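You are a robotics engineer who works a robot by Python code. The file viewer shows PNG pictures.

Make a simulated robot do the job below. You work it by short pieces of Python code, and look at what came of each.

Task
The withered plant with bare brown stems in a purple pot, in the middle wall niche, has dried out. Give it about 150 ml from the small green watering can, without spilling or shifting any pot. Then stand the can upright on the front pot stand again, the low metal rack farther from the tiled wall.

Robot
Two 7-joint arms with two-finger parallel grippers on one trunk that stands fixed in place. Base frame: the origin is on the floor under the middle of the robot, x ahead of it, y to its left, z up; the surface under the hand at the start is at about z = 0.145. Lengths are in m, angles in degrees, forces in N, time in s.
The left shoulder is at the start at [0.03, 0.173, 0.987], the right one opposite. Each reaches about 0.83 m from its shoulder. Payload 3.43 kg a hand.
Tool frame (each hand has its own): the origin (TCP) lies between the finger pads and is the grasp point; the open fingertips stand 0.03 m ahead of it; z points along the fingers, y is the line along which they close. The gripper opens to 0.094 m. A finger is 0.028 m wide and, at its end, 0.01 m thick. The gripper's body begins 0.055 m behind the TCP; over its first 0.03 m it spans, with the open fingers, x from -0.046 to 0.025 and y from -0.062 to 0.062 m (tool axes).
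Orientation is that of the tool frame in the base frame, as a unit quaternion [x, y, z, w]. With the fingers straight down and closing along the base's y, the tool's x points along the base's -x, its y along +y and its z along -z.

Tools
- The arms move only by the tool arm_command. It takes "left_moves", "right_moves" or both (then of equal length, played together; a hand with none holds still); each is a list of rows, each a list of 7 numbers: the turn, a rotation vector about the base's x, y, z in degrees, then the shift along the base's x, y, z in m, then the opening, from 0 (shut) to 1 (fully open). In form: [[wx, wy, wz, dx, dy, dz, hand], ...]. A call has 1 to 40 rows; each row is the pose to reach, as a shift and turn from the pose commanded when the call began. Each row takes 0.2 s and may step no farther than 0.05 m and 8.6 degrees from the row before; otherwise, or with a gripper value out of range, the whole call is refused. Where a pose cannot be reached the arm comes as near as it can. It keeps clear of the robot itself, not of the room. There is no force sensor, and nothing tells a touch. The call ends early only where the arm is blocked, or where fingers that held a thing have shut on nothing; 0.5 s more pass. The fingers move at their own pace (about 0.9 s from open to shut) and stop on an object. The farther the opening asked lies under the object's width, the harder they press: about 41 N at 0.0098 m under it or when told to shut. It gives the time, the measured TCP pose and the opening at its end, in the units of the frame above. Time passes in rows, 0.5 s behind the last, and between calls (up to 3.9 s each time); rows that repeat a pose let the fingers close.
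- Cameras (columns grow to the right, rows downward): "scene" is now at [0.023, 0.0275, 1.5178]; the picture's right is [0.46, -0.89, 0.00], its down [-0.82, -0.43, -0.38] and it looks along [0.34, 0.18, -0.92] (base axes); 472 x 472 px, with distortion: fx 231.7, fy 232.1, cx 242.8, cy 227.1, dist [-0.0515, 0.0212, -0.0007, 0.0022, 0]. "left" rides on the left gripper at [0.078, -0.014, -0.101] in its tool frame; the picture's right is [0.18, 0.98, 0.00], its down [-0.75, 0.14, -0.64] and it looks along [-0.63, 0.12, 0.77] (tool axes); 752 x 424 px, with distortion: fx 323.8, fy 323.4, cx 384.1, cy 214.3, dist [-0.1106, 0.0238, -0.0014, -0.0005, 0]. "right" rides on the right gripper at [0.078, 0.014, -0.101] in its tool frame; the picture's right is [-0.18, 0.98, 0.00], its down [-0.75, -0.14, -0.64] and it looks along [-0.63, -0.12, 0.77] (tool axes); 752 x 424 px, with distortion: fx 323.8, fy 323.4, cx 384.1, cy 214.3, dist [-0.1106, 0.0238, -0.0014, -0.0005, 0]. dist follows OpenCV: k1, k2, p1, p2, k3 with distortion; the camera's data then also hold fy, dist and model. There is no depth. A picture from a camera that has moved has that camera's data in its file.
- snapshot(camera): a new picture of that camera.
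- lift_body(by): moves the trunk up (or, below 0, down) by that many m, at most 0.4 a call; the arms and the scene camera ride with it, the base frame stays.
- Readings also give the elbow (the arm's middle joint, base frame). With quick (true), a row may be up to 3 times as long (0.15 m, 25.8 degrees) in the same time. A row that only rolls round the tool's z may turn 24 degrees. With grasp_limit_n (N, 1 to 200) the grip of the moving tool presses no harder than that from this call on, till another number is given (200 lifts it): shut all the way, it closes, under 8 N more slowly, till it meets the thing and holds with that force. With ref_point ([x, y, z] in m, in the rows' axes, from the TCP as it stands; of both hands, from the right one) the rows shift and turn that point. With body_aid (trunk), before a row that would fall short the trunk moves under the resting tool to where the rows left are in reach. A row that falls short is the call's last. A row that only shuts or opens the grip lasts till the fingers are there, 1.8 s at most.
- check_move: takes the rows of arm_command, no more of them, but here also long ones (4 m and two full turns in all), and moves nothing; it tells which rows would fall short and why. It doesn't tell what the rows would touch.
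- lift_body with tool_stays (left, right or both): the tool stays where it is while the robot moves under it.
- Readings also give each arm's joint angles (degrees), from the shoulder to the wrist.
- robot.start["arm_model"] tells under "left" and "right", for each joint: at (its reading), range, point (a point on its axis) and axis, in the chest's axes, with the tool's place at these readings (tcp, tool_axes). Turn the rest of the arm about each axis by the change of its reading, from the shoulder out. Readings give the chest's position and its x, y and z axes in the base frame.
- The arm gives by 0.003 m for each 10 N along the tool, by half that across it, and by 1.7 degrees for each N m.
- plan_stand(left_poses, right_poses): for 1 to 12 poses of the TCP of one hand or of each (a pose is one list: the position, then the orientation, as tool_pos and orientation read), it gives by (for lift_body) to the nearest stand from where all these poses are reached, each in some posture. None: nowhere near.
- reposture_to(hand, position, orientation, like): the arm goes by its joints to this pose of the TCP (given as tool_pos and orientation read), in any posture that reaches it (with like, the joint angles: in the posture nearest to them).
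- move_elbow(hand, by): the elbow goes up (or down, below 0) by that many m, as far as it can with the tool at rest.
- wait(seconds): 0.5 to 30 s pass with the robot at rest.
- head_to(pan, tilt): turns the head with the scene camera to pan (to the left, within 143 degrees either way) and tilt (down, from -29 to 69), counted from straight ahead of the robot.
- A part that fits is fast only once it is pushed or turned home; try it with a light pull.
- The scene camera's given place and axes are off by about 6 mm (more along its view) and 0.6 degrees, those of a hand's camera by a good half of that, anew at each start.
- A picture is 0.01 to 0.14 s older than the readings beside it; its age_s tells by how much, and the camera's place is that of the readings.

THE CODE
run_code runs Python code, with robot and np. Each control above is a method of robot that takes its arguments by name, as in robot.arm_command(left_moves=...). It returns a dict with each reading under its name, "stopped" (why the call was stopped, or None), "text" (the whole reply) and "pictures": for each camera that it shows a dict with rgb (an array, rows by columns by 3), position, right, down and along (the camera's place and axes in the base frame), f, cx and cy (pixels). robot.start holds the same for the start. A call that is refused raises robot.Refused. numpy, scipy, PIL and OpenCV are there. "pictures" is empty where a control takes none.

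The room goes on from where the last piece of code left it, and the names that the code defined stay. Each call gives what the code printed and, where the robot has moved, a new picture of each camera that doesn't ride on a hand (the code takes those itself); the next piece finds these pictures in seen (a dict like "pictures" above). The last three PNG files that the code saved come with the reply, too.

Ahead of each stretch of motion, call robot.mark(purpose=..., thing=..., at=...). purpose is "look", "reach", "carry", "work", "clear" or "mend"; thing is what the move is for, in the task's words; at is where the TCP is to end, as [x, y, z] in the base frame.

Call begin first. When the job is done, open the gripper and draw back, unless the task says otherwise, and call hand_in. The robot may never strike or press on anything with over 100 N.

Request:
begin()

```text
The code runs in /workdir/runs/start0.
clock: 0.0
left_tool_pos: [0.4418, 0.3405, 1.0436]
left_orientation: [-0.001, 1.0, 0.0, 0.0]
left_grip_width: 0.0939
left_joint angles: [5.7, 15.0, -4.6, 81.5, -18.8, 80.4, -7.5]
left_elbow: [0.1457, 0.2923, 1.2609]
right_tool_pos: [0.5199, -0.0662, 1.1419]
right_orientation: [-0.001, 1.0, 0.0, 0.0]
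right_grip_width: 0.0939
right_joint angles: [-25.8, 46.8, -4.2, 29.2, -16.5, 111.2, 17.7]
right_elbow: [0.2672, -0.1389, 1.2066]
trunk travel left (down, up): [-0.104, 0.306]
chest position: [0.0009, -0.0, 0.9871]
chest axes: [[1.0, 0.0, 0.0], [0.0, 1.0, 0.0], [0.0, 0.0, 1.0]]
head pan, tilt: [27.5, 67.6]
at 0 s; pictures: scene
```

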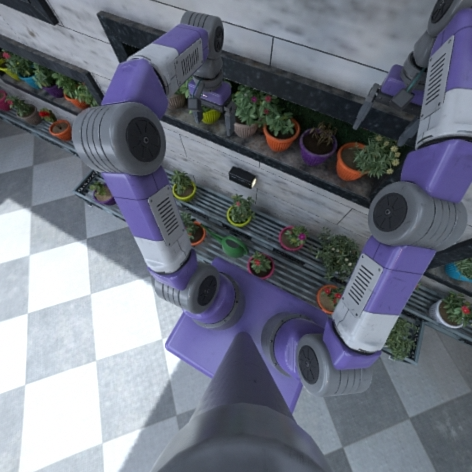

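```python
import cv2, pprint
from PIL import Image
s=robot.start
print({k:v for k,v in s.items() if k not in('pictures','text')})
for k,p in s['pictures'].items():
    print(k,{a:b for a,b in p.items() if a!='rgb'})
def save(p,name,scale=1,crop=None):
    im=p['rgb'] if isinstance(p,dict) else p
    if crop: im=im[crop[1]:crop[3],crop[0]:crop[2]]
    if scale!=1: im=cv2.resize(im,None,fx=scale,fy=scale,interpolation=cv2.INTER_CUBIC)
    Image.fromarray(im).save(name)
S0=s['pictures']['scene']
save(S0,'s0.png',2.5)
r=robot.snapshot(camera='left'); L0=r['pictures']['left']; print(r['text'])
r=robot.snapshot(camera='right'); R0=r['pictures']['right']
save(L0,'l0.png',2); save(R0,'r0.png',2)
```

```text
{'stopped': None, 'clock': 0.0, 'left_tool_pos': [0.4418, 0.3405, 1.0436], 'left_orientation': [-0.001, 1.0, 0.0, 0.0], 'left_grip_width': 0.0939, 'left_joint angles': [5.7, 15.0, -4.6, 81.5, -18.8, 80.4, -7.5], 'left_elbow': [0.1457, 0.2923, 1.2609], 'right_tool_pos': [0.5199, -0.0662, 1.1419], 'right_orientation': [-0.001, 1.0, 0.0, 0.0], 'right_grip_width': 0.0939, 'right_joint angles': [-25.8, 46.8, -4.2, 29.2, -16.5, 111.2, 17.7], 'right_elbow': [0.2672, -0.1389, 1.2066], 'trunk travel left (down, up)': [-0.104, 0.306], 'chest position': [0.0009, -0.0, 0.9871], 'chest axes': [[1.0, 0.0, 0.0], [0.0, 1.0, 0.0], [0.0, 0.0, 1.0]], 'head pan, tilt': [27.5, 67.6], 'arm_model': {'left': {'at': [5.69, 14.98, -4.61, 81.53, -18.79, 80.41, -7.45], 'range': [[-129.0, 129.0], [-84.0, 118.0], [-147.0, 147.0], [2.0, 147.0], [-164.0, 164.0], [-115.0, 115.0], [-172.0, 172.0]], 'point': [[0.03, 0.1192, -0.1485], [0.03, 0.1734, 0.0], [0.0549, 0.2078, 0.0869], [0.1466, 0.2907, 0.279], [0.2438, 0.315, 0.2963], [0.4417, 0.3408, 0.2626], [0.4417, 0.3408, 0.1926]], 'axis': [[0.0, 0.3429, 0.9394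], [-0.0991, 0.9347, -0.3412], [-0.2572, -0.3553, -0.8987], [-0.176, 0.9316, -0.318], [-0.9777, -0.1279, 0.1664], [-0.1298, 0.9915, -0.0003], [-0.0002, 0.0003, 1.0]], 'slides': [False, False, False, False, False, False, False], 'tcp': [0.4417, 0.3408, 0.0576], 'tool_axes': [[-1.0, -0.0001, -0.0002], [-0.0001, 1.0, -0.0003], [0.0002, -0.0003, -1.0]]}, 'right': {'at': [-25.76, 46.79, -4.16, 29.22, -16.55, 111.19, 17.66], 'range': [[-129.0, 129.0], [-84.0, 118.0], [-147.0, 147.0], [2.0, 147.0], [-164.0, 164.0], [-115.0, 115.0], [-172.0, 172.0]], 'point': [[0.03, -0.1192, -0.1485], [0.03, -0.1734, 0.0], [0.0935, -0.1674, 0.0727], [0.2646, -0.1366, 0.221], [0.3405, -0.1231, 0.2871], [0.5203, -0.0659, 0.3603], [0.5203, -0.0658, 0.2903]], 'axis': [[0.0, 0.3429, -0.9394], [-0.4347, 0.846, 0.3088], [0.6564, 0.0628, 0.7518], [-0.3888, 0.8821, 0.2658], [0.8885, 0.2827, 0.3615], [-0.3033, 0.9529, 0.0002], [0.0001, 0.0003, -1.0]], 'slides': [False, False, False, False, False, False, False], 'tcp': [0.5203, -0.0658, 0.1553], 'tool_axes': [[-1.0, 0.0, -0.0001], [0.0, 1.0, 0.0003], [0.0001, 0.0003, -1.0]]}}}
scene {'position': array([0.023 , 0.0275, 1.5178]), 'right': array([ 0.4614, -0.8872,  0.    ]), 'down': array([-0.8201, -0.4265, -0.3814]), 'along': array([ 0.3384,  0.176 , -0.9244]), 'f': 231.7, 'cx': 242.8, 'cy': 227.1, 'fy': 232.1, 'dist': array([-0.0515,  0.0212, -0.0007,  0.0022,  0.    ]), 'model': 'radial', 'age_s': 0.019}
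right {'position': array([ 0.4425, -0.0516,  1.2421]), 'right': array([1.838e-01, 9.830e-01, 5.000e-04]), 'down': array([ 0.7536, -0.1412,  0.642 ]), 'along': array([ 0.6312, -0.1177, -0.7667]), 'f': 323.8, 'cx': 384.1, 'cy': 214.3, 'fy': 323.4, 'dist': array([-0.1106,  0.0238, -0.0014, -0.0005,  0.    ]), 'model': 'radial', 'age_s': 0.023}
left {'position': array([0.3628, 0.3266, 1.1451]), 'right': array([-0.1842,  0.9829, -0.0016]), 'down': array([0.7536, 0.1422, 0.6418]), 'along': array([ 0.631 ,  0.1169, -0.7669]), 'f': 323.8, 'cx': 384.1, 'cy': 214.3, 'fy': 323.4, 'dist': array([-0.1106,  0.0238, -0.0014, -0.0005,  0.    ]), 'model': 'radial', 'age_s': 0.034}
taken
at 0 s; pictures: s0.png, l0.png, r0.png
```

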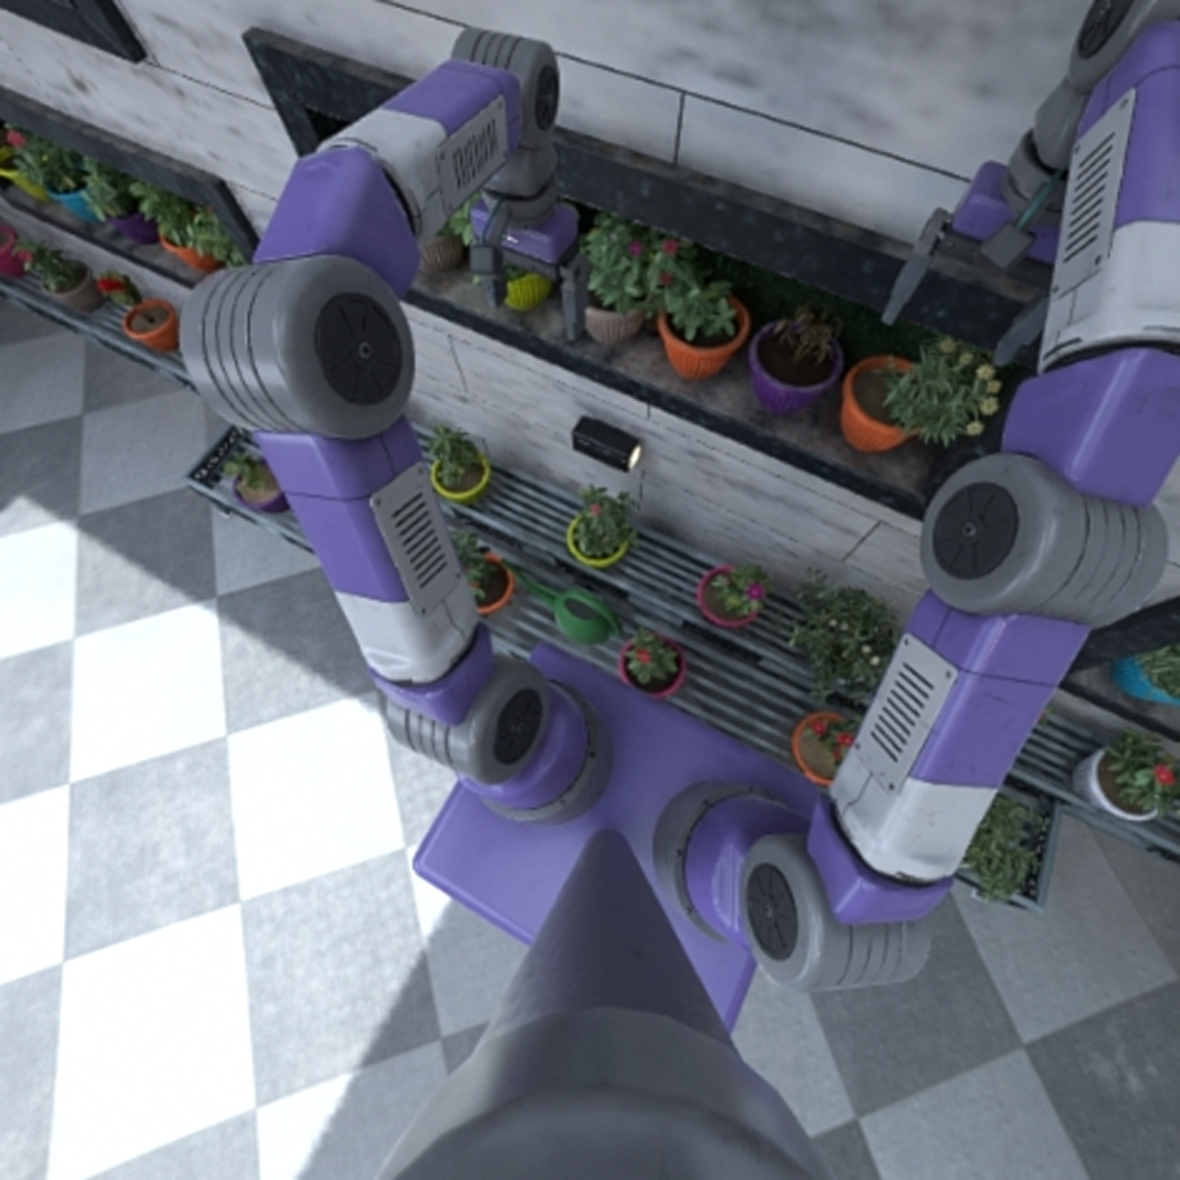

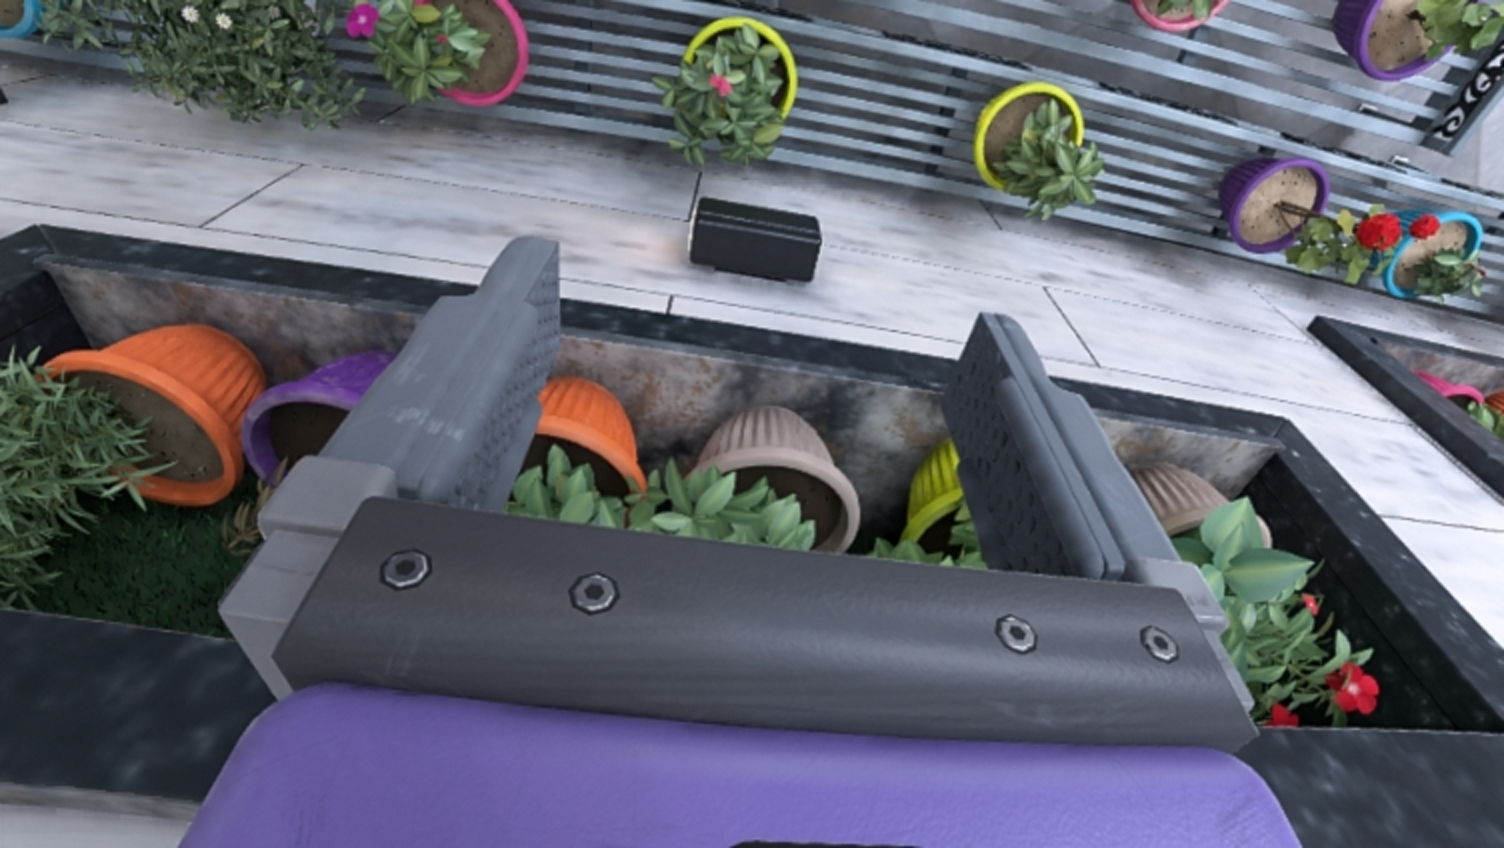

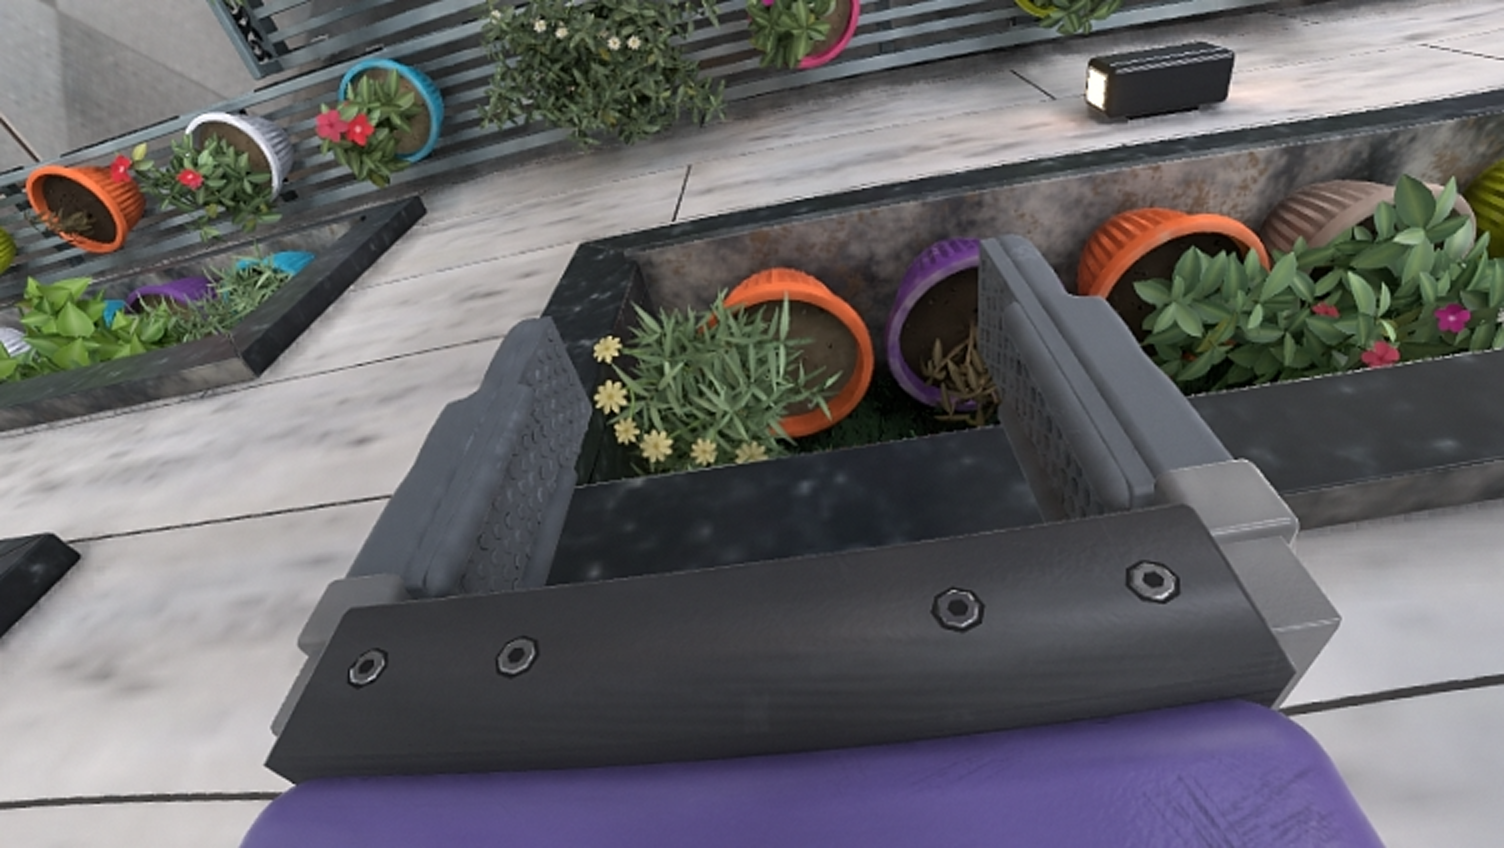

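```python
from scipy.spatial.transform import Rotation as Rot
def K(p): return np.array([[p['f'],0,p['cx']],[0,p.get('fy',p['f']),p['cy']],[0,0,1.]])
def axes(p):
    M=np.array([p['right'],p['down'],p['along']],float)
    u,_,vt=np.linalg.svd(M); return u@vt
def ray(p,u,v):
    q=cv2.undistortPointsIter(np.array([[[u,v]]],float),K(p),np.array(p['dist'],float),None,None,(3,100,1e-9))[0,0]
    d=axes(p).T@np.array([q[0],q[1],1.]); return np.array(p['position'],float),d/np.linalg.norm(d)
def proj(p,X):
    X=np.atleast_2d(np.array(X,float)); c=(X-p['position'])@axes(p).T
    q,_=cv2.projectPoints(c,np.zeros(3),np.zeros(3),K(p),np.array(p['dist'],float)); return q[:,0,:]
def onplane(p,u,v,val,ax=2):
    o,d=ray(p,u,v); return o+d*(val-o[ax])/d[ax]
def tri(*obs):
    A=np.zeros((3,3));b=np.zeros(3);rs=[]
    for p,u,v in obs:
        o,d=ray(p,u,v);M=np.eye(3)-np.outer(d,d);A+=M;b+=M@o;rs.append((o,M))
    X=np.linalg.solve(A,b); return X.round(4),[round(float(np.linalg.norm(M@(X-o))),4) for o,M in rs]
def zoom(p,name,crop,scale,pts=None,grid=10,gamma=1.0):
    im=p['rgb'][crop[1]:crop[3],crop[0]:crop[2]]
    if gamma!=1: im=(255*(im/255.)**gamma).astype(np.uint8)
    im=cv2.resize(im,None,fx=scale,fy=scale,interpolation=cv2.INTER_CUBIC).copy()
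    f=lambda u,v:(int(round((u-crop[0]+.5)*scale-.5)),int(round((v-crop[1]+.5)*scale-.5)))
    if grid:
        for u in range(-(-crop[0]//grid)*grid,crop[2],grid):
            x=f(u,0)[0]; cv2.line(im,(x,0),(x,8),(255,255,0),1); cv2.putText(im,str(u),(x-12,20),0,.38,(255,255,0),1)
            for v in range(-(-crop[1]//grid)*grid,crop[3],grid):
                cv2.circle(im,f(u,v),1,(255,255,0),-1)
        for v in range(-(-crop[1]//grid)*grid,crop[3],grid):
            y=f(0,v)[1]; cv2.putText(im,str(v),(2,y+4),0,.38,(255,255,0),1)
    if pts is not None:
        for u,v in pts:
            if abs(u)<5000 and abs(v)<5000: cv2.circle(im,f(u,v),2,(255,0,0),-1)
    Image.fromarray(im).save(name)
zoom(S0,'a.png',(190,205,290,290),11)
zoom(S0,'b.png',(250,60,420,220),7)
```

```text
at 0 s; pictures: a.png, b.png
```

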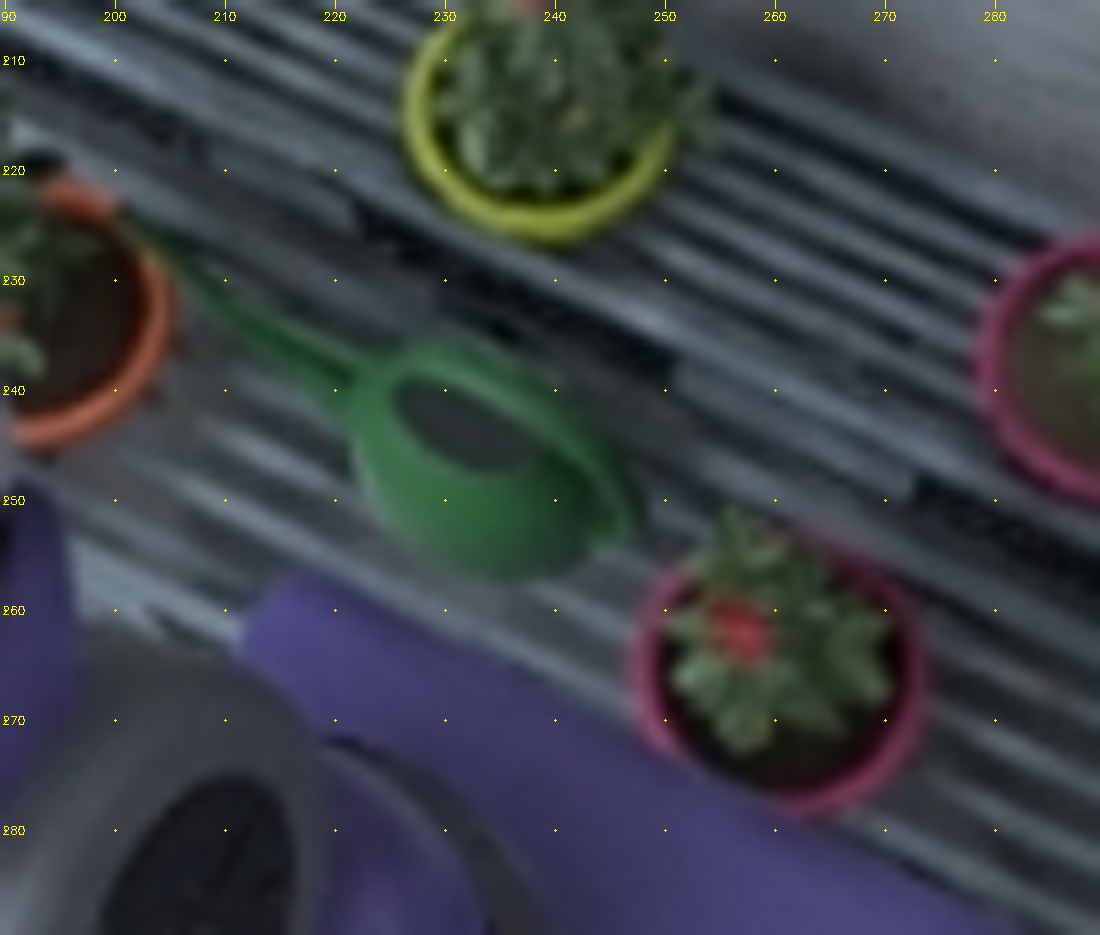

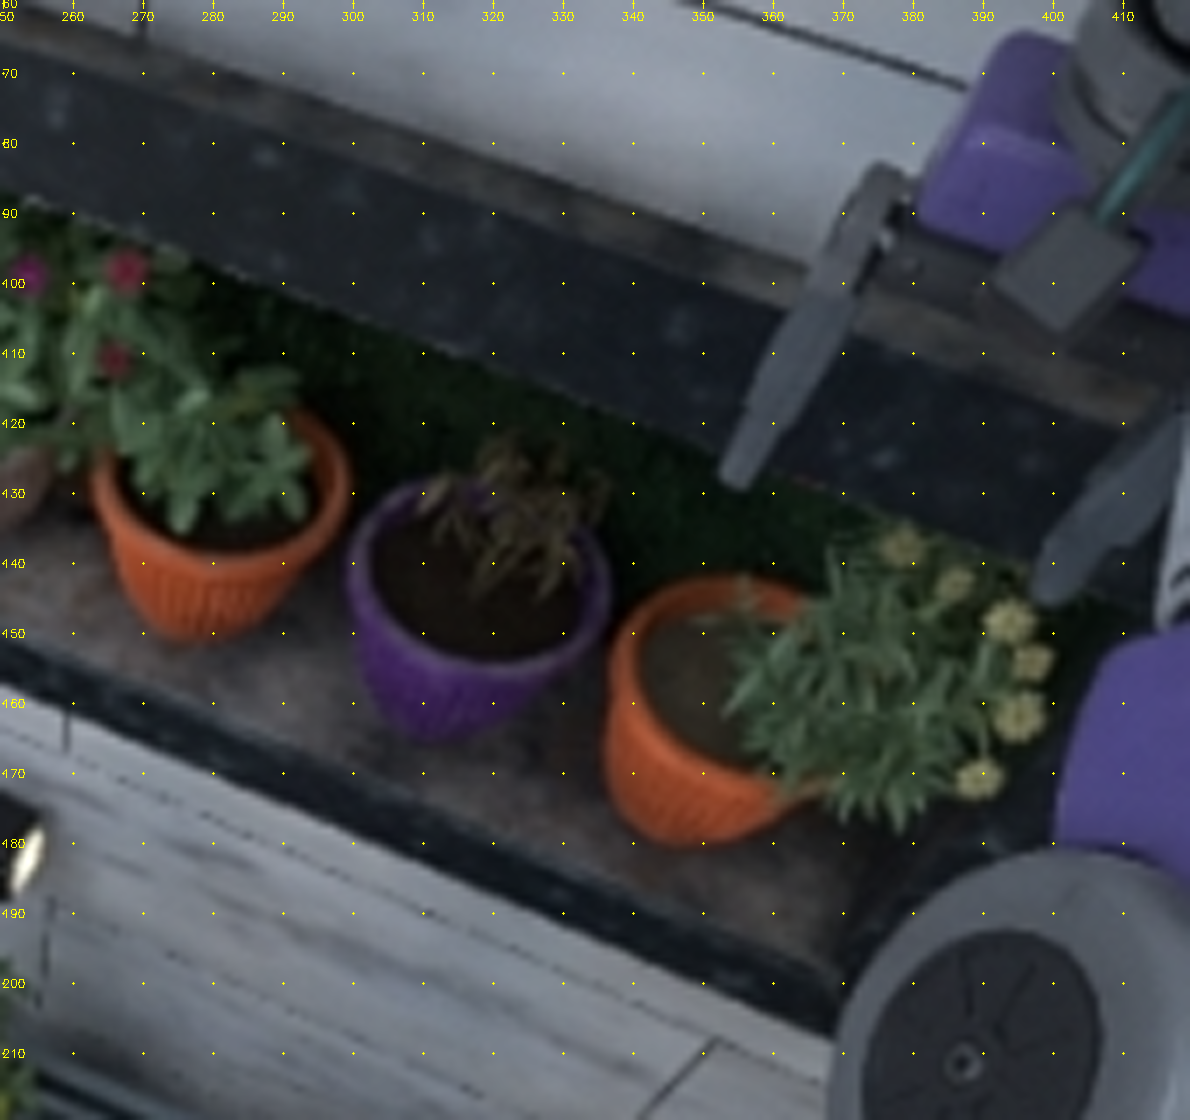

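```python
zoom(L0,'a.png',(0,90,230,330),5,gamma=.8)
zoom(R0,'b.png',(260,90,540,290),5,gamma=.8)
zoom(R0,'c.png',(490,0,752,290),4,gamma=.8)
```

```text
at 0 s; pictures: a.png, b.png, c.png
```

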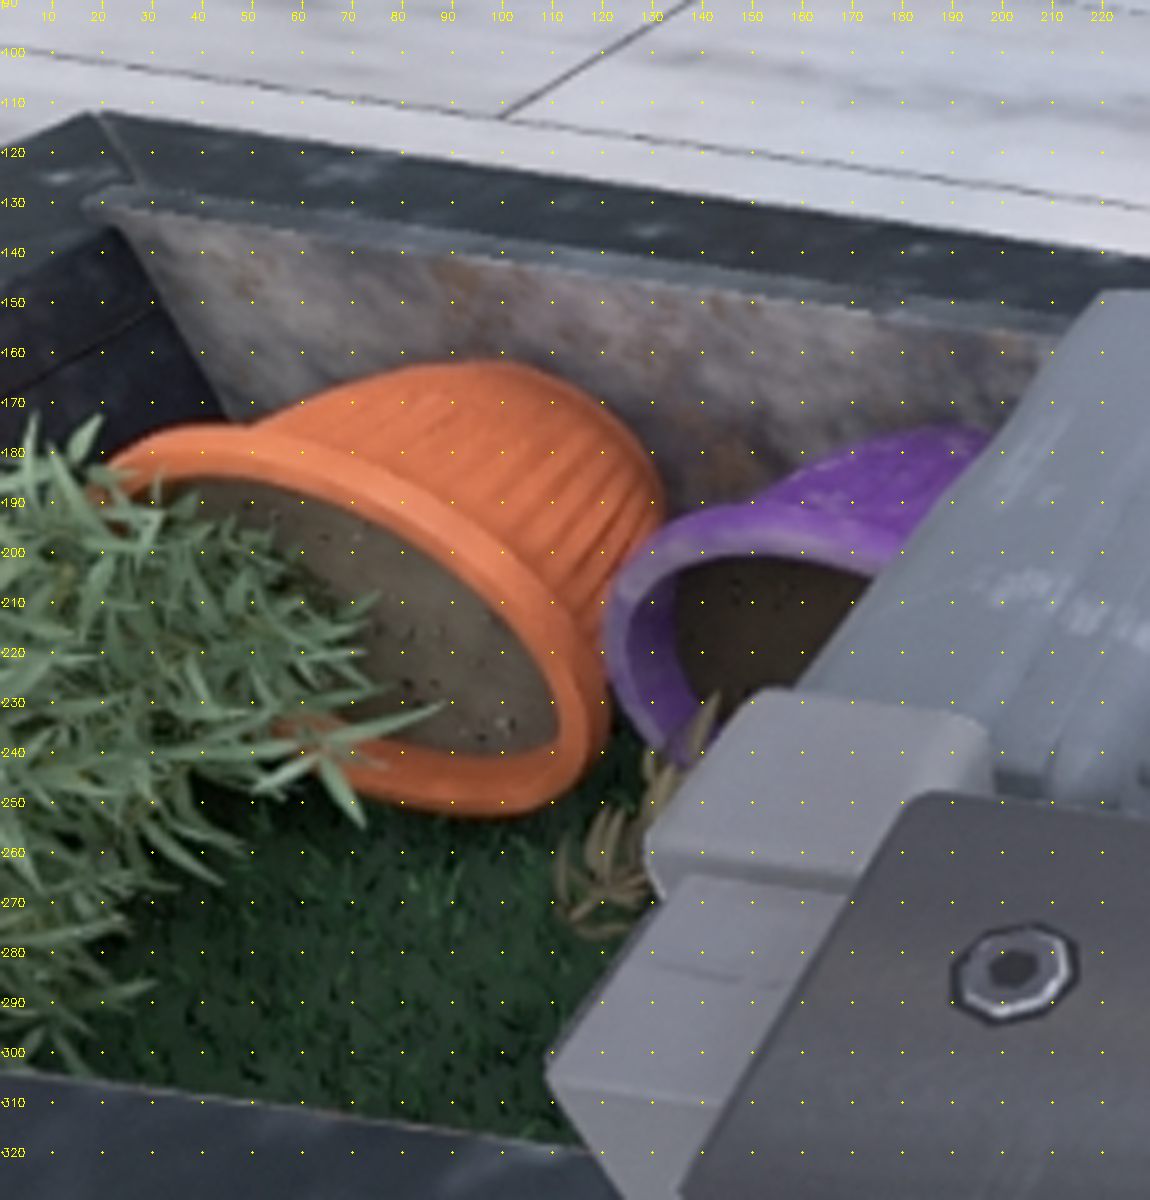

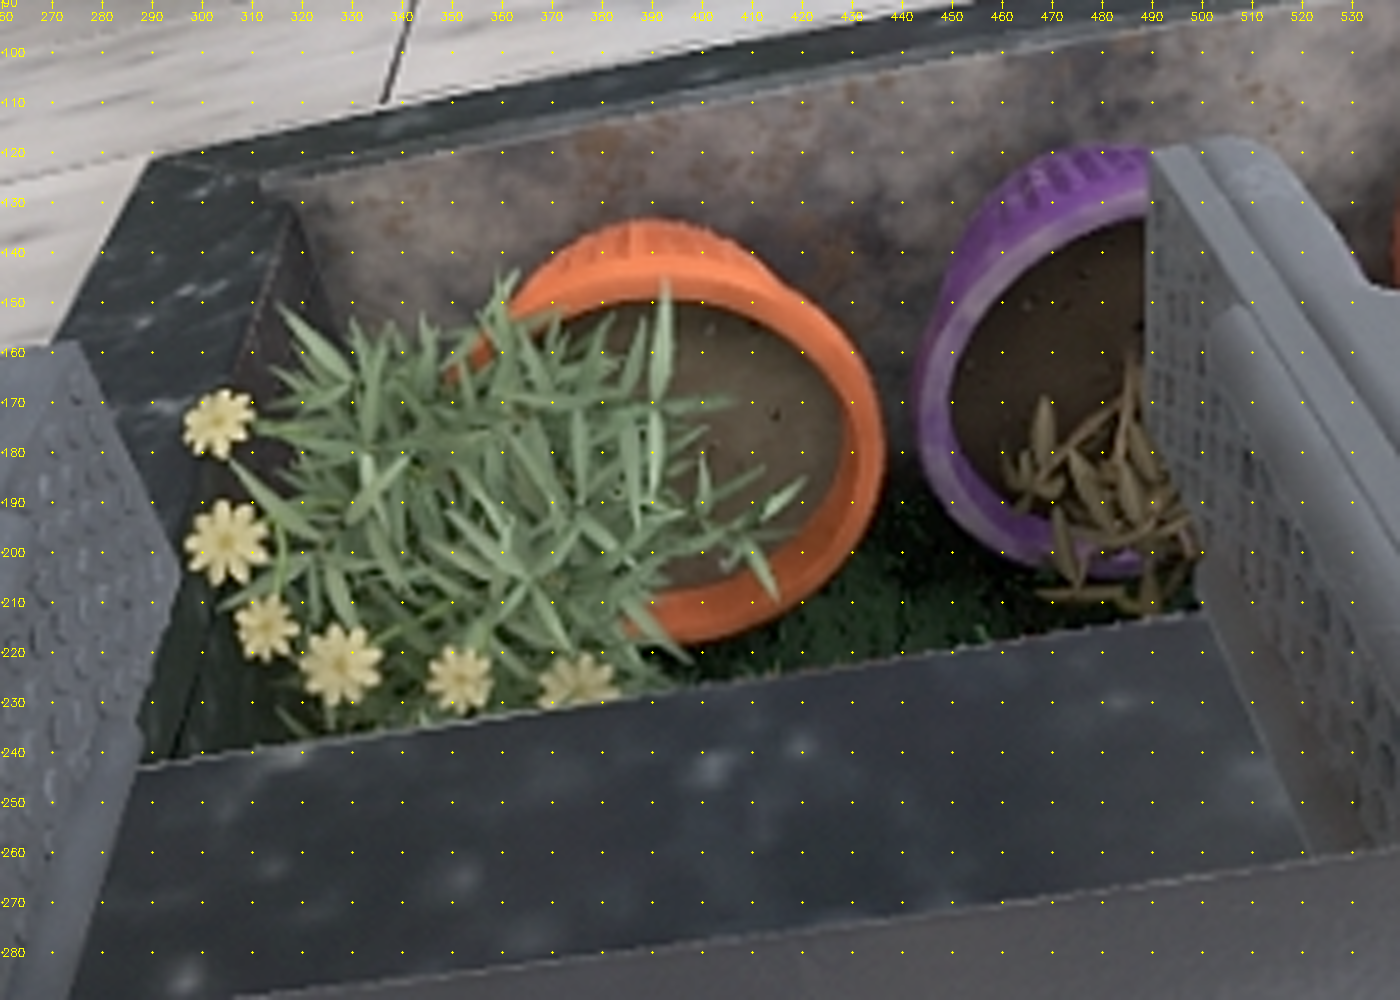

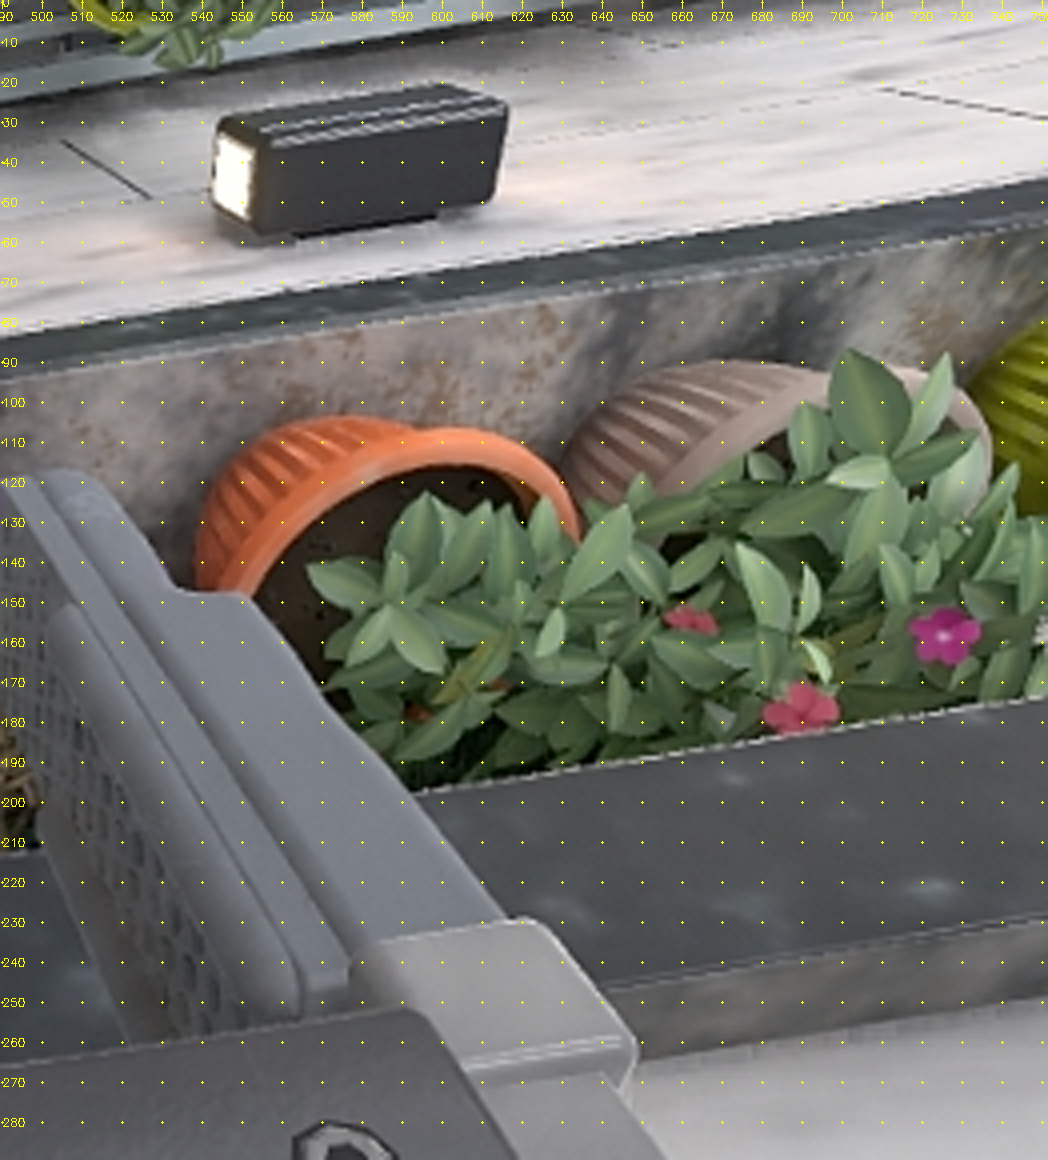

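```python
from scipy.optimize import least_squares
print('frame outer corner',tri((L0,18,112),(R0,290,121.3)))
print('frame inner corner',tri((L0,17,129),(R0,312,125.5)))
print('tile T',tri((L0,99.5,113),(R0,336.3,110),(S0,352,207.7)))
print('lamp top near corner',tri((L0,346,133),(R0,553,58.5)))
def fitcircle(obs,x0):
    def res(x):
        r=[]
        for p,pts in obs:
            for u,v in pts:
                X=onplane(p,u,v,x[2]); r.append(np.hypot(X[0]-x[0],X[1]-x[1])-x[3])
        return r
    o=least_squares(res,x0); return o.x.round(4),np.round(o.fun,4)
# inner edge of the rim
obs=[(S0,[(302.5,141),(304,146),(309,150.5),(315,153),(321,153.7),(328,152),(333,147.5),(305,134.5)]),
     (R0,[(488,132.5),(475,136.5),(465,143),(456,153),(450.5,164),(449,175),(452,186),(458,194)]),
     (L0,[(174,204),(160,201),(148,200.5),(136,203),(128,209),(125.5,217),(128,227),(134,236)])]
print(fitcircle(obs,[.7,.05,.8,.06]))
obs=[(S0,[(299.5,141),(302,133.5),(309,128.5),(336.5,143),(335,150)]),
     (R0,[(443,175),(446,187),(453,196),(464,202.5),(480,205.5)]),
     (L0,[(140,191.5),(130,196),(123,205),(120.5,216),(123,227),(128,236)])]
print(fitcircle(obs,[.7,.05,.8,.06]))
# orange pot right
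obs=[(S0,[(341,153),(343,160),(350,166),(358,169.5),(345,146.5)]),
     (R0,[(380,150),(395,149.5),(410,152),(422,159),(431,172),(431,186),(424,201),(412,211)]),
     (L0,[(40,185),(60,186),(80,194),(98,207),(110,222),(115,235),(108,246),(92,248)])]
print(fitcircle(obs,[.7,-.1,.8,.06]))
```

```text
frame outer corner (array([ 0.6688, -0.2842,  0.6369]), [0.0003, 0.0003])
frame inner corner (array([ 0.6598, -0.2224,  0.7037]), [0.0007, 0.0007])
tile T (array([ 0.6949, -0.2011,  0.5559]), [0.0024, 0.0042, 0.0043])
lamp top near corner (array([0.6925, 0.2997, 0.4732]), [0.0041, 0.0041])
(array([0.741 , 0.0646, 0.8074, 0.0635]), array([-0.0004, -0.0011, -0.0047, -0.0069, -0.0076, -0.007 , -0.0042,
        0.0001,  0.0031,  0.0039,  0.0036,  0.0029,  0.0026,  0.0024,
        0.002 ,  0.0022,  0.0049,  0.0026,  0.0015,  0.0014,  0.0014,
        0.0008, -0.0008, -0.0025]))
(array([0.7406, 0.0664, 0.8047, 0.0759]), array([-0.0034, -0.0008,  0.0034, -0.0014, -0.0037,  0.0011,  0.0013,
        0.0009,  0.0002, -0.0007,  0.0035,  0.0014, -0.0012, -0.0012,
       -0.0003,  0.001 ]))
(array([ 0.7446, -0.0917,  0.8036,  0.0632]), array([-0.0022, -0.0063, -0.0104, -0.0063,  0.0007,  0.0051,  0.0023,
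        0.0025,  0.002 ,  0.001 , -0.0017, -0.0012,  0.0013,  0.0027,
        0.0036,  0.0035,  0.0021,  0.0002,  0.0011,  0.0003, -0.0003]))
at 0 s; pictures: none, as the robot has not moved
```

```python
for X in (0.66,0.67):
  print('niche top',onplane(R0,400,226,X,0).round(3),onplane(L0,60,311,X,0).round(3),onplane(S0,320,112,X,0).round(3))
  print('frame top',onplane(R0,400,277,X,0).round(3),onplane(S0,320,91,X,0).round(3))
for nm,uv in dict(hole=(231.5,243),spouttip=(200.5,223),spoutroot=(221,239.5),htop=(234,238.5),hback=(247,250),hend=(245,253),front=(235,256.5),body=(233,246),pink=(260.5,265.5),orange=(192.5,233),yel=(239,214),pink2=(291,238)).items():
    print(nm,[onplane(S0,*uv,z).round(3).tolist() for z in (.145,.2,.25,.3,.35)])
print('yellow pot',tri((S0,239,214),(L0,369,38)))
print('pink back pot',tri((S0,291,238),(L0,235,22)))
zoom(L0,'a.png',(300,0,752,160),3,grid=20)
zoom(L0,'b.png',(0,0,450,160),3,grid=20)
zoom(S0,'c.png',(150,150,380,330),5)
```

```text
niche top [ 0.66  -0.076  1.   ] [0.66  0.072 0.996] [0.66  0.092 1.003]
frame top [ 0.66  -0.078  1.065] [0.66  0.112 1.066]
niche top [ 0.67  -0.077  0.989] [0.67  0.063 0.991] [0.67  0.093 0.995]
frame top [ 0.67  -0.08   1.057] [0.67  0.113 1.059]
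hole [[0.398, 0.302, 0.145], [0.383, 0.291, 0.2], [0.369, 0.281, 0.25], [0.356, 0.271, 0.3], [0.342, 0.261, 0.35]]
spouttip [[0.425, 0.545, 0.145], [0.408, 0.524, 0.2], [0.394, 0.505, 0.25], [0.379, 0.487, 0.3], [0.365, 0.468, 0.35]]
spoutroot [[0.388, 0.372, 0.145], [0.373, 0.358, 0.2], [0.36, 0.345, 0.25], [0.347, 0.333, 0.3], [0.333, 0.32, 0.35]]
htop [[0.431, 0.302, 0.145], [0.415, 0.291, 0.2], [0.4, 0.281, 0.25], [0.385, 0.271, 0.3], [0.37, 0.261, 0.35]]
hback [[0.402, 0.196, 0.145], [0.387, 0.189, 0.2], [0.373, 0.183, 0.25], [0.359, 0.177, 0.3], [0.346, 0.171, 0.35]]
hend [[0.38, 0.198, 0.145], [0.365, 0.191, 0.2], [0.352, 0.185, 0.25], [0.339, 0.179, 0.3], [0.326, 0.172, 0.35]]
front [[0.332, 0.242, 0.145], [0.319, 0.233, 0.2], [0.308, 0.225, 0.25], [0.297, 0.218, 0.3], [0.286, 0.21, 0.35]]
body [[0.385, 0.284, 0.145], [0.371, 0.274, 0.2], [0.357, 0.265, 0.25], [0.344, 0.255, 0.3], [0.331, 0.246, 0.35]]
pink [[0.353, 0.08, 0.145], [0.34, 0.078, 0.2], [0.328, 0.076, 0.25], [0.316, 0.074, 0.3], [0.304, 0.072, 0.35]]
orange [[0.342, 0.554, 0.145], [0.329, 0.533, 0.2], [0.317, 0.514, 0.25], [0.306, 0.495, 0.3], [0.294, 0.476, 0.35]]
yel [[0.596, 0.354, 0.145], [0.573, 0.341, 0.2], [0.553, 0.329, 0.25], [0.532, 0.317, 0.3], [0.511, 0.305, 0.35]]
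pink2 [[0.6, -0.014, 0.145], [0.577, -0.013, 0.2], [0.556, -0.011, 0.25], [0.535, -0.01, 0.3], [0.514, -0.008, 0.35]]
yellow pot (array([0.5255, 0.3169, 0.3086]), [0.0032, 0.0032])
pink back pot (array([ 0.5457, -0.0106,  0.2738]), [0.0001, 0.0001])
at 0 s; pictures: a.png, b.png, c.png
```

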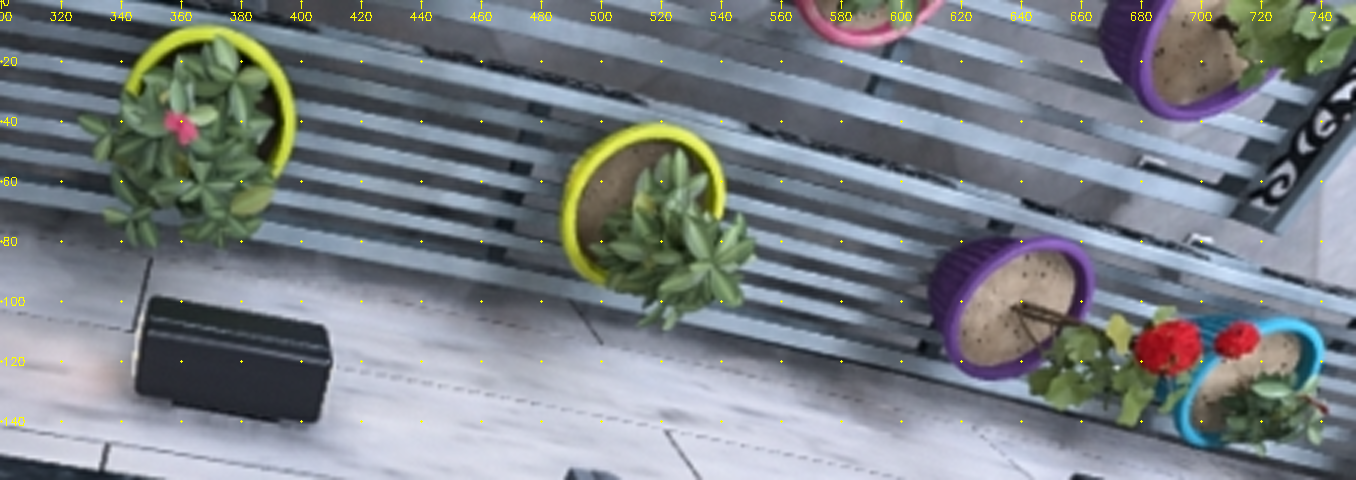

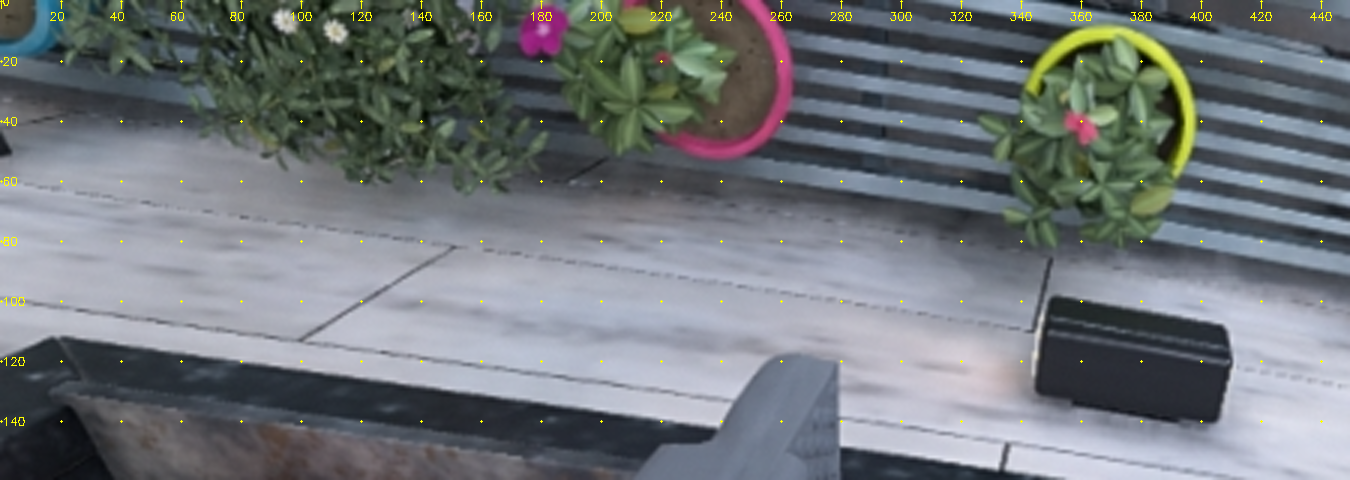

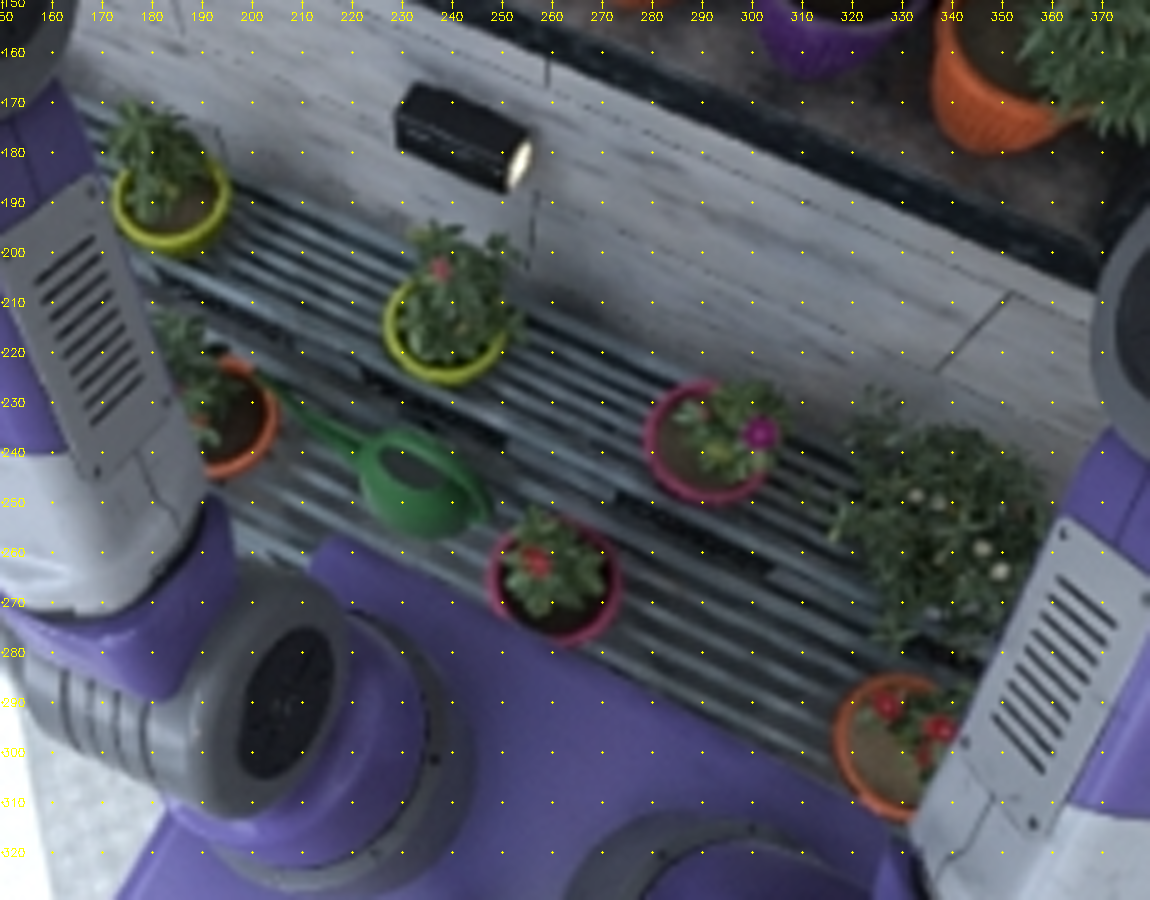

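```python
Z=np.array([0,0,1.])
def Rtool(yaw,a):
    y,a=np.radians([yaw,a]); f=np.array([np.cos(y),np.sin(y),0])
    z=np.sin(a)*f-np.cos(a)*Z; x=np.cos(a)*f+np.sin(a)*Z
    return Rot.from_matrix(np.c_[x,np.cross(z,x),z])
def pose(p,R): return [float(v) for v in list(p)+list(R.as_quat())]
def row(p0,R0_,p,R,g): return [float(v) for v in list((R*R0_.inv()).as_rotvec(degrees=True))+list(np.array(p)-p0)+[g]]
for a in (25,40,55):
    g=pose([.362,.22,.33],Rtool(87,a)); pr=pose([.53,-.09,.92],Rtool(40,a)); po=pose([.57,-.06,1.0],Rtool(40,a-35))
    for ps in ([g],[g,pr,po]):
        r=robot.plan_stand(right_poses=ps); print(a,len(ps),r['text'])
pR=np.array(s['right_tool_pos']); RR=Rot.from_quat(s['right_orientation'])
r=robot.check_move(right_moves=[row(pR,RR,[.38,.15,.62],Rtool(87,40),1),row(pR,RR,[.362,.22,.434],Rtool(87,40),1),row(pR,RR,[.362,.22,.6],Rtool(87,40),1),row(pR,RR,[.53,-.09,1.02],Rtool(40,40),1),row(pR,RR,[.57,-.06,1.104],Rtool(40,5),1)])
print(r)
```

```text
25 1 by: -0.1
25 3 by: None
40 1 by: -0.1
40 3 by: None
55 1 by: None
55 3 by: None
{'stopped': None, 'text': 'every row is in reach', 'every row is in reach': '', 'pictures': {}}
at 0 s; pictures: scene
```

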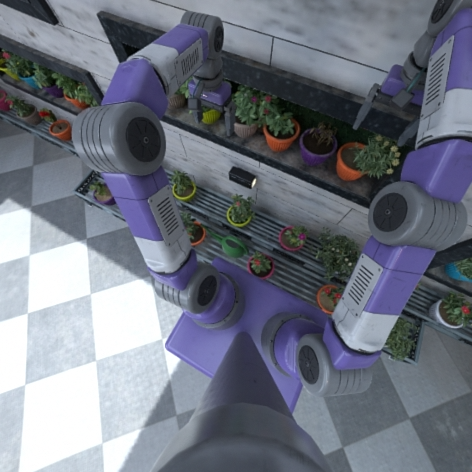

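```python
AM=s['arm_model']
def fk(hand,q,chest):
    m=AM[hand]; R=np.eye(3); t=np.zeros(3); pts=[]
    for i in range(7):
        p=np.array(m['point'][i]); ax=np.array(m['axis'][i]); ax=ax/np.linalg.norm(ax)
        pts.append(R@p+t+chest)
        Ri=Rot.from_rotvec(ax*np.radians(q[i]-m['at'][i])).as_matrix()
        t=R@(p-Ri@p)+t; R=R@Ri
    return R@np.array(m['tcp'])+t+chest, Rot.from_matrix(R@np.array(m['tool_axes']).T), np.array(pts)
def ik(hand,p,R,chest,q0):
    rg=np.array(AM[hand]['range'])
    def res(q):
        a,b,_=fk(hand,q,chest); return np.r_[(a-p)*100,(b*R.inv()).as_rotvec()*20,(q-q0)*.001]
    o=least_squares(res,np.clip(q0,rg[:,0]+.1,rg[:,1]-.1),bounds=(rg[:,0],rg[:,1])); return o.x,np.linalg.norm(o.fun[:6])
ch=np.array([.0009,0,.887])
for a in (25,40):
  q=np.array(s['right_joint angles']); pp=pR-[0,0,.1]; RRp=RR
  for p,R in [([.38,.15,.52],Rtool(87,a)),([.362,.22,.33],Rtool(87,a)),([.362,.22,.5],Rtool(87,a)),([.53,-.09,.92],Rtool(40,a)),([.57,-.06,1.0],Rtool(40,a-35))]:
    for k in np.linspace(0,1,9)[1:]:
        q,e=ik('right',pp+(np.array(p)-pp)*k,Rot.from_rotvec((R*RRp.inv()).as_rotvec()*k)*RRp,ch,q)
    pp=np.array(p);RRp=R
    print(a,p,q.round(0),round(e,3),fk('right',q,ch)[2][3].round(2), robot.plan_stand(right_poses=[pose(p,R)])['text'])
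```

```text
25 [0.38, 0.15, 0.52] [-22.  76.   4.  99.  26.   1.  89.] 0.0 [ 0.33 -0.07  0.97] by: 0.0
25 [0.362, 0.22, 0.33] [-26. 115.   1.  55.  27.   7.  92.] 0.0 [ 0.28 -0.    0.77] by: -0.1
25 [0.362, 0.22, 0.5] [-32.  84.   2.  89.  30.   3.  95.] 0.0 [ 0.3  -0.01  0.94] by: -0.1
25 [0.53, -0.09, 0.92] [-45.  29. -44.  91.  18.  50. 134.] 0.0 [ 0.17 -0.17  1.18] by: 0.0
25 [0.57, -0.06, 1.0] [-27.  61. -30.  15.   1. 115. 150.] 2.927 [ 0.3  -0.11  1.05] by: 0.2
40 [0.38, 0.15, 0.52] [  4.  82.  23. 102.  27.  -6.  65.] 0.0 [ 0.35 -0.18  0.9 ] by: 0.0
40 [0.362, 0.22, 0.33] [ -5. 118.  18.  58.  60.   5.  29.] 0.005 [ 0.3  -0.08  0.73] by: -0.1
40 [0.362, 0.22, 0.5] [  4.  95.  34.  94.  57. -17.  30.] 0.0 [ 0.35 -0.15  0.83] by: -0.1
40 [0.53, -0.09, 0.92] [ 44.  38.  77. 103. 120. -46.   9.] 0.0 [ 0.2  -0.37  1.08] by: 0.0
40 [0.57, -0.06, 1.0] [ -12.   59.   55.   22.  115. -112.  -16.] 0.001 [ 0.3  -0.14  1.06] by: 0.2
at 0 s; pictures: scene
```

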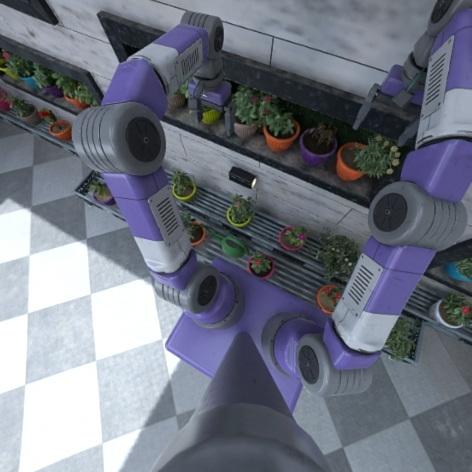

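```python
pL=np.array(s['left_tool_pos']); RL=Rot.from_quat(s['left_orientation'])
flip=Rot.from_rotvec([0,0,np.pi])
for hand,p0,R_ in (('right',pR,RR),('left',pL,RL)):
  for fl in (0,1):
    for a in (15,30,45):
        R=Rtool(87,a)*(flip if fl else Rot.identity())
        zs=[.36,.34,.32,.30,.28,.26,.24]
        rows=[row(p0,R_,[.38,.17,.62],R,1)]+[row(p0,R_,[.362,.22,z+.104],R,1) for z in zs]
        r=robot.check_move(**{hand+'_moves':rows}); print(hand,fl,a,r['text'][:260])
```

```text
right 0 15 right hand would fall short: row 5, 6, 7, 8 (row 5: joint 2 at its end (1 is at the shoulder); short by 0.019 m and 0.0 degrees; the last pose is in reach with the trunk moved by -0.1 m; with body_aid the robot looks for a place from which the rows are in reac
right 0 30 right hand would fall short: row 5, 6, 7, 8 (row 5: joint 2 at its end (1 is at the shoulder); short by 0.01 m and 0.0 degrees; the last pose is in reach with the trunk moved by -0.1 m; with body_aid the robot looks for a place from which the rows are in reach
right 0 45 right hand would fall short: row 4, 5, 6, 7, 8 (row 4: joint 2 at its end (1 is at the shoulder); short by 0.018 m and 0.0 degrees; the last pose is in reach with the trunk moved by -0.1 m; with body_aid the robot looks for a place from which the rows are in r
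right 1 15 right hand would fall short: row 5, 6, 7, 8 (row 5: joint 2 at its end (1 is at the shoulder); short by 0.019 m and 0.0 degrees; the last pose is in reach with the trunk moved by -0.1 m; with body_aid the robot looks for a place from which the rows are in reac
right 1 30 right hand would fall short: row 5, 6, 7, 8 (row 5: joint 2 at its end (1 is at the shoulder); short by 0.016 m and 0.0 degrees; the last pose is in reach with the trunk moved by -0.1 m; with body_aid the robot looks for a place from which the rows are in reac
right 1 45 right hand would fall short: row 5, 6, 7, 8 (row 5: joint 2 at its end (1 is at the shoulder); short by 0.022 m and 0.0 degrees; the last pose is in reach with the trunk moved by -0.1 m; with body_aid the robot looks for a place from which the rows are in reac
left 0 15 every row is in reach
left 0 30 every row is in reach
left 0 45 left hand would fall short: row 7, 8 (row 7: joint 2 at its end (1 is at the shoulder); short by 0.005 m and 0.0 degrees; the last pose is in reach with the trunk moved by -0.05 m; with body_aid the robot looks for a place from which the rows are in reach)
left 1 15 every row is in reach
left 1 30 every row is in reach
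left 1 45 left hand would fall short: row 7, 8 (row 7: joint 2, 7 at its end (1 is at the shoulder); short by 0.02 m and 0.0 degrees; the last pose is in reach with the trunk moved by -0.05 m; with body_aid the robot looks for a place from which the rows are in reach)
at 0 s; pictures: scene
```

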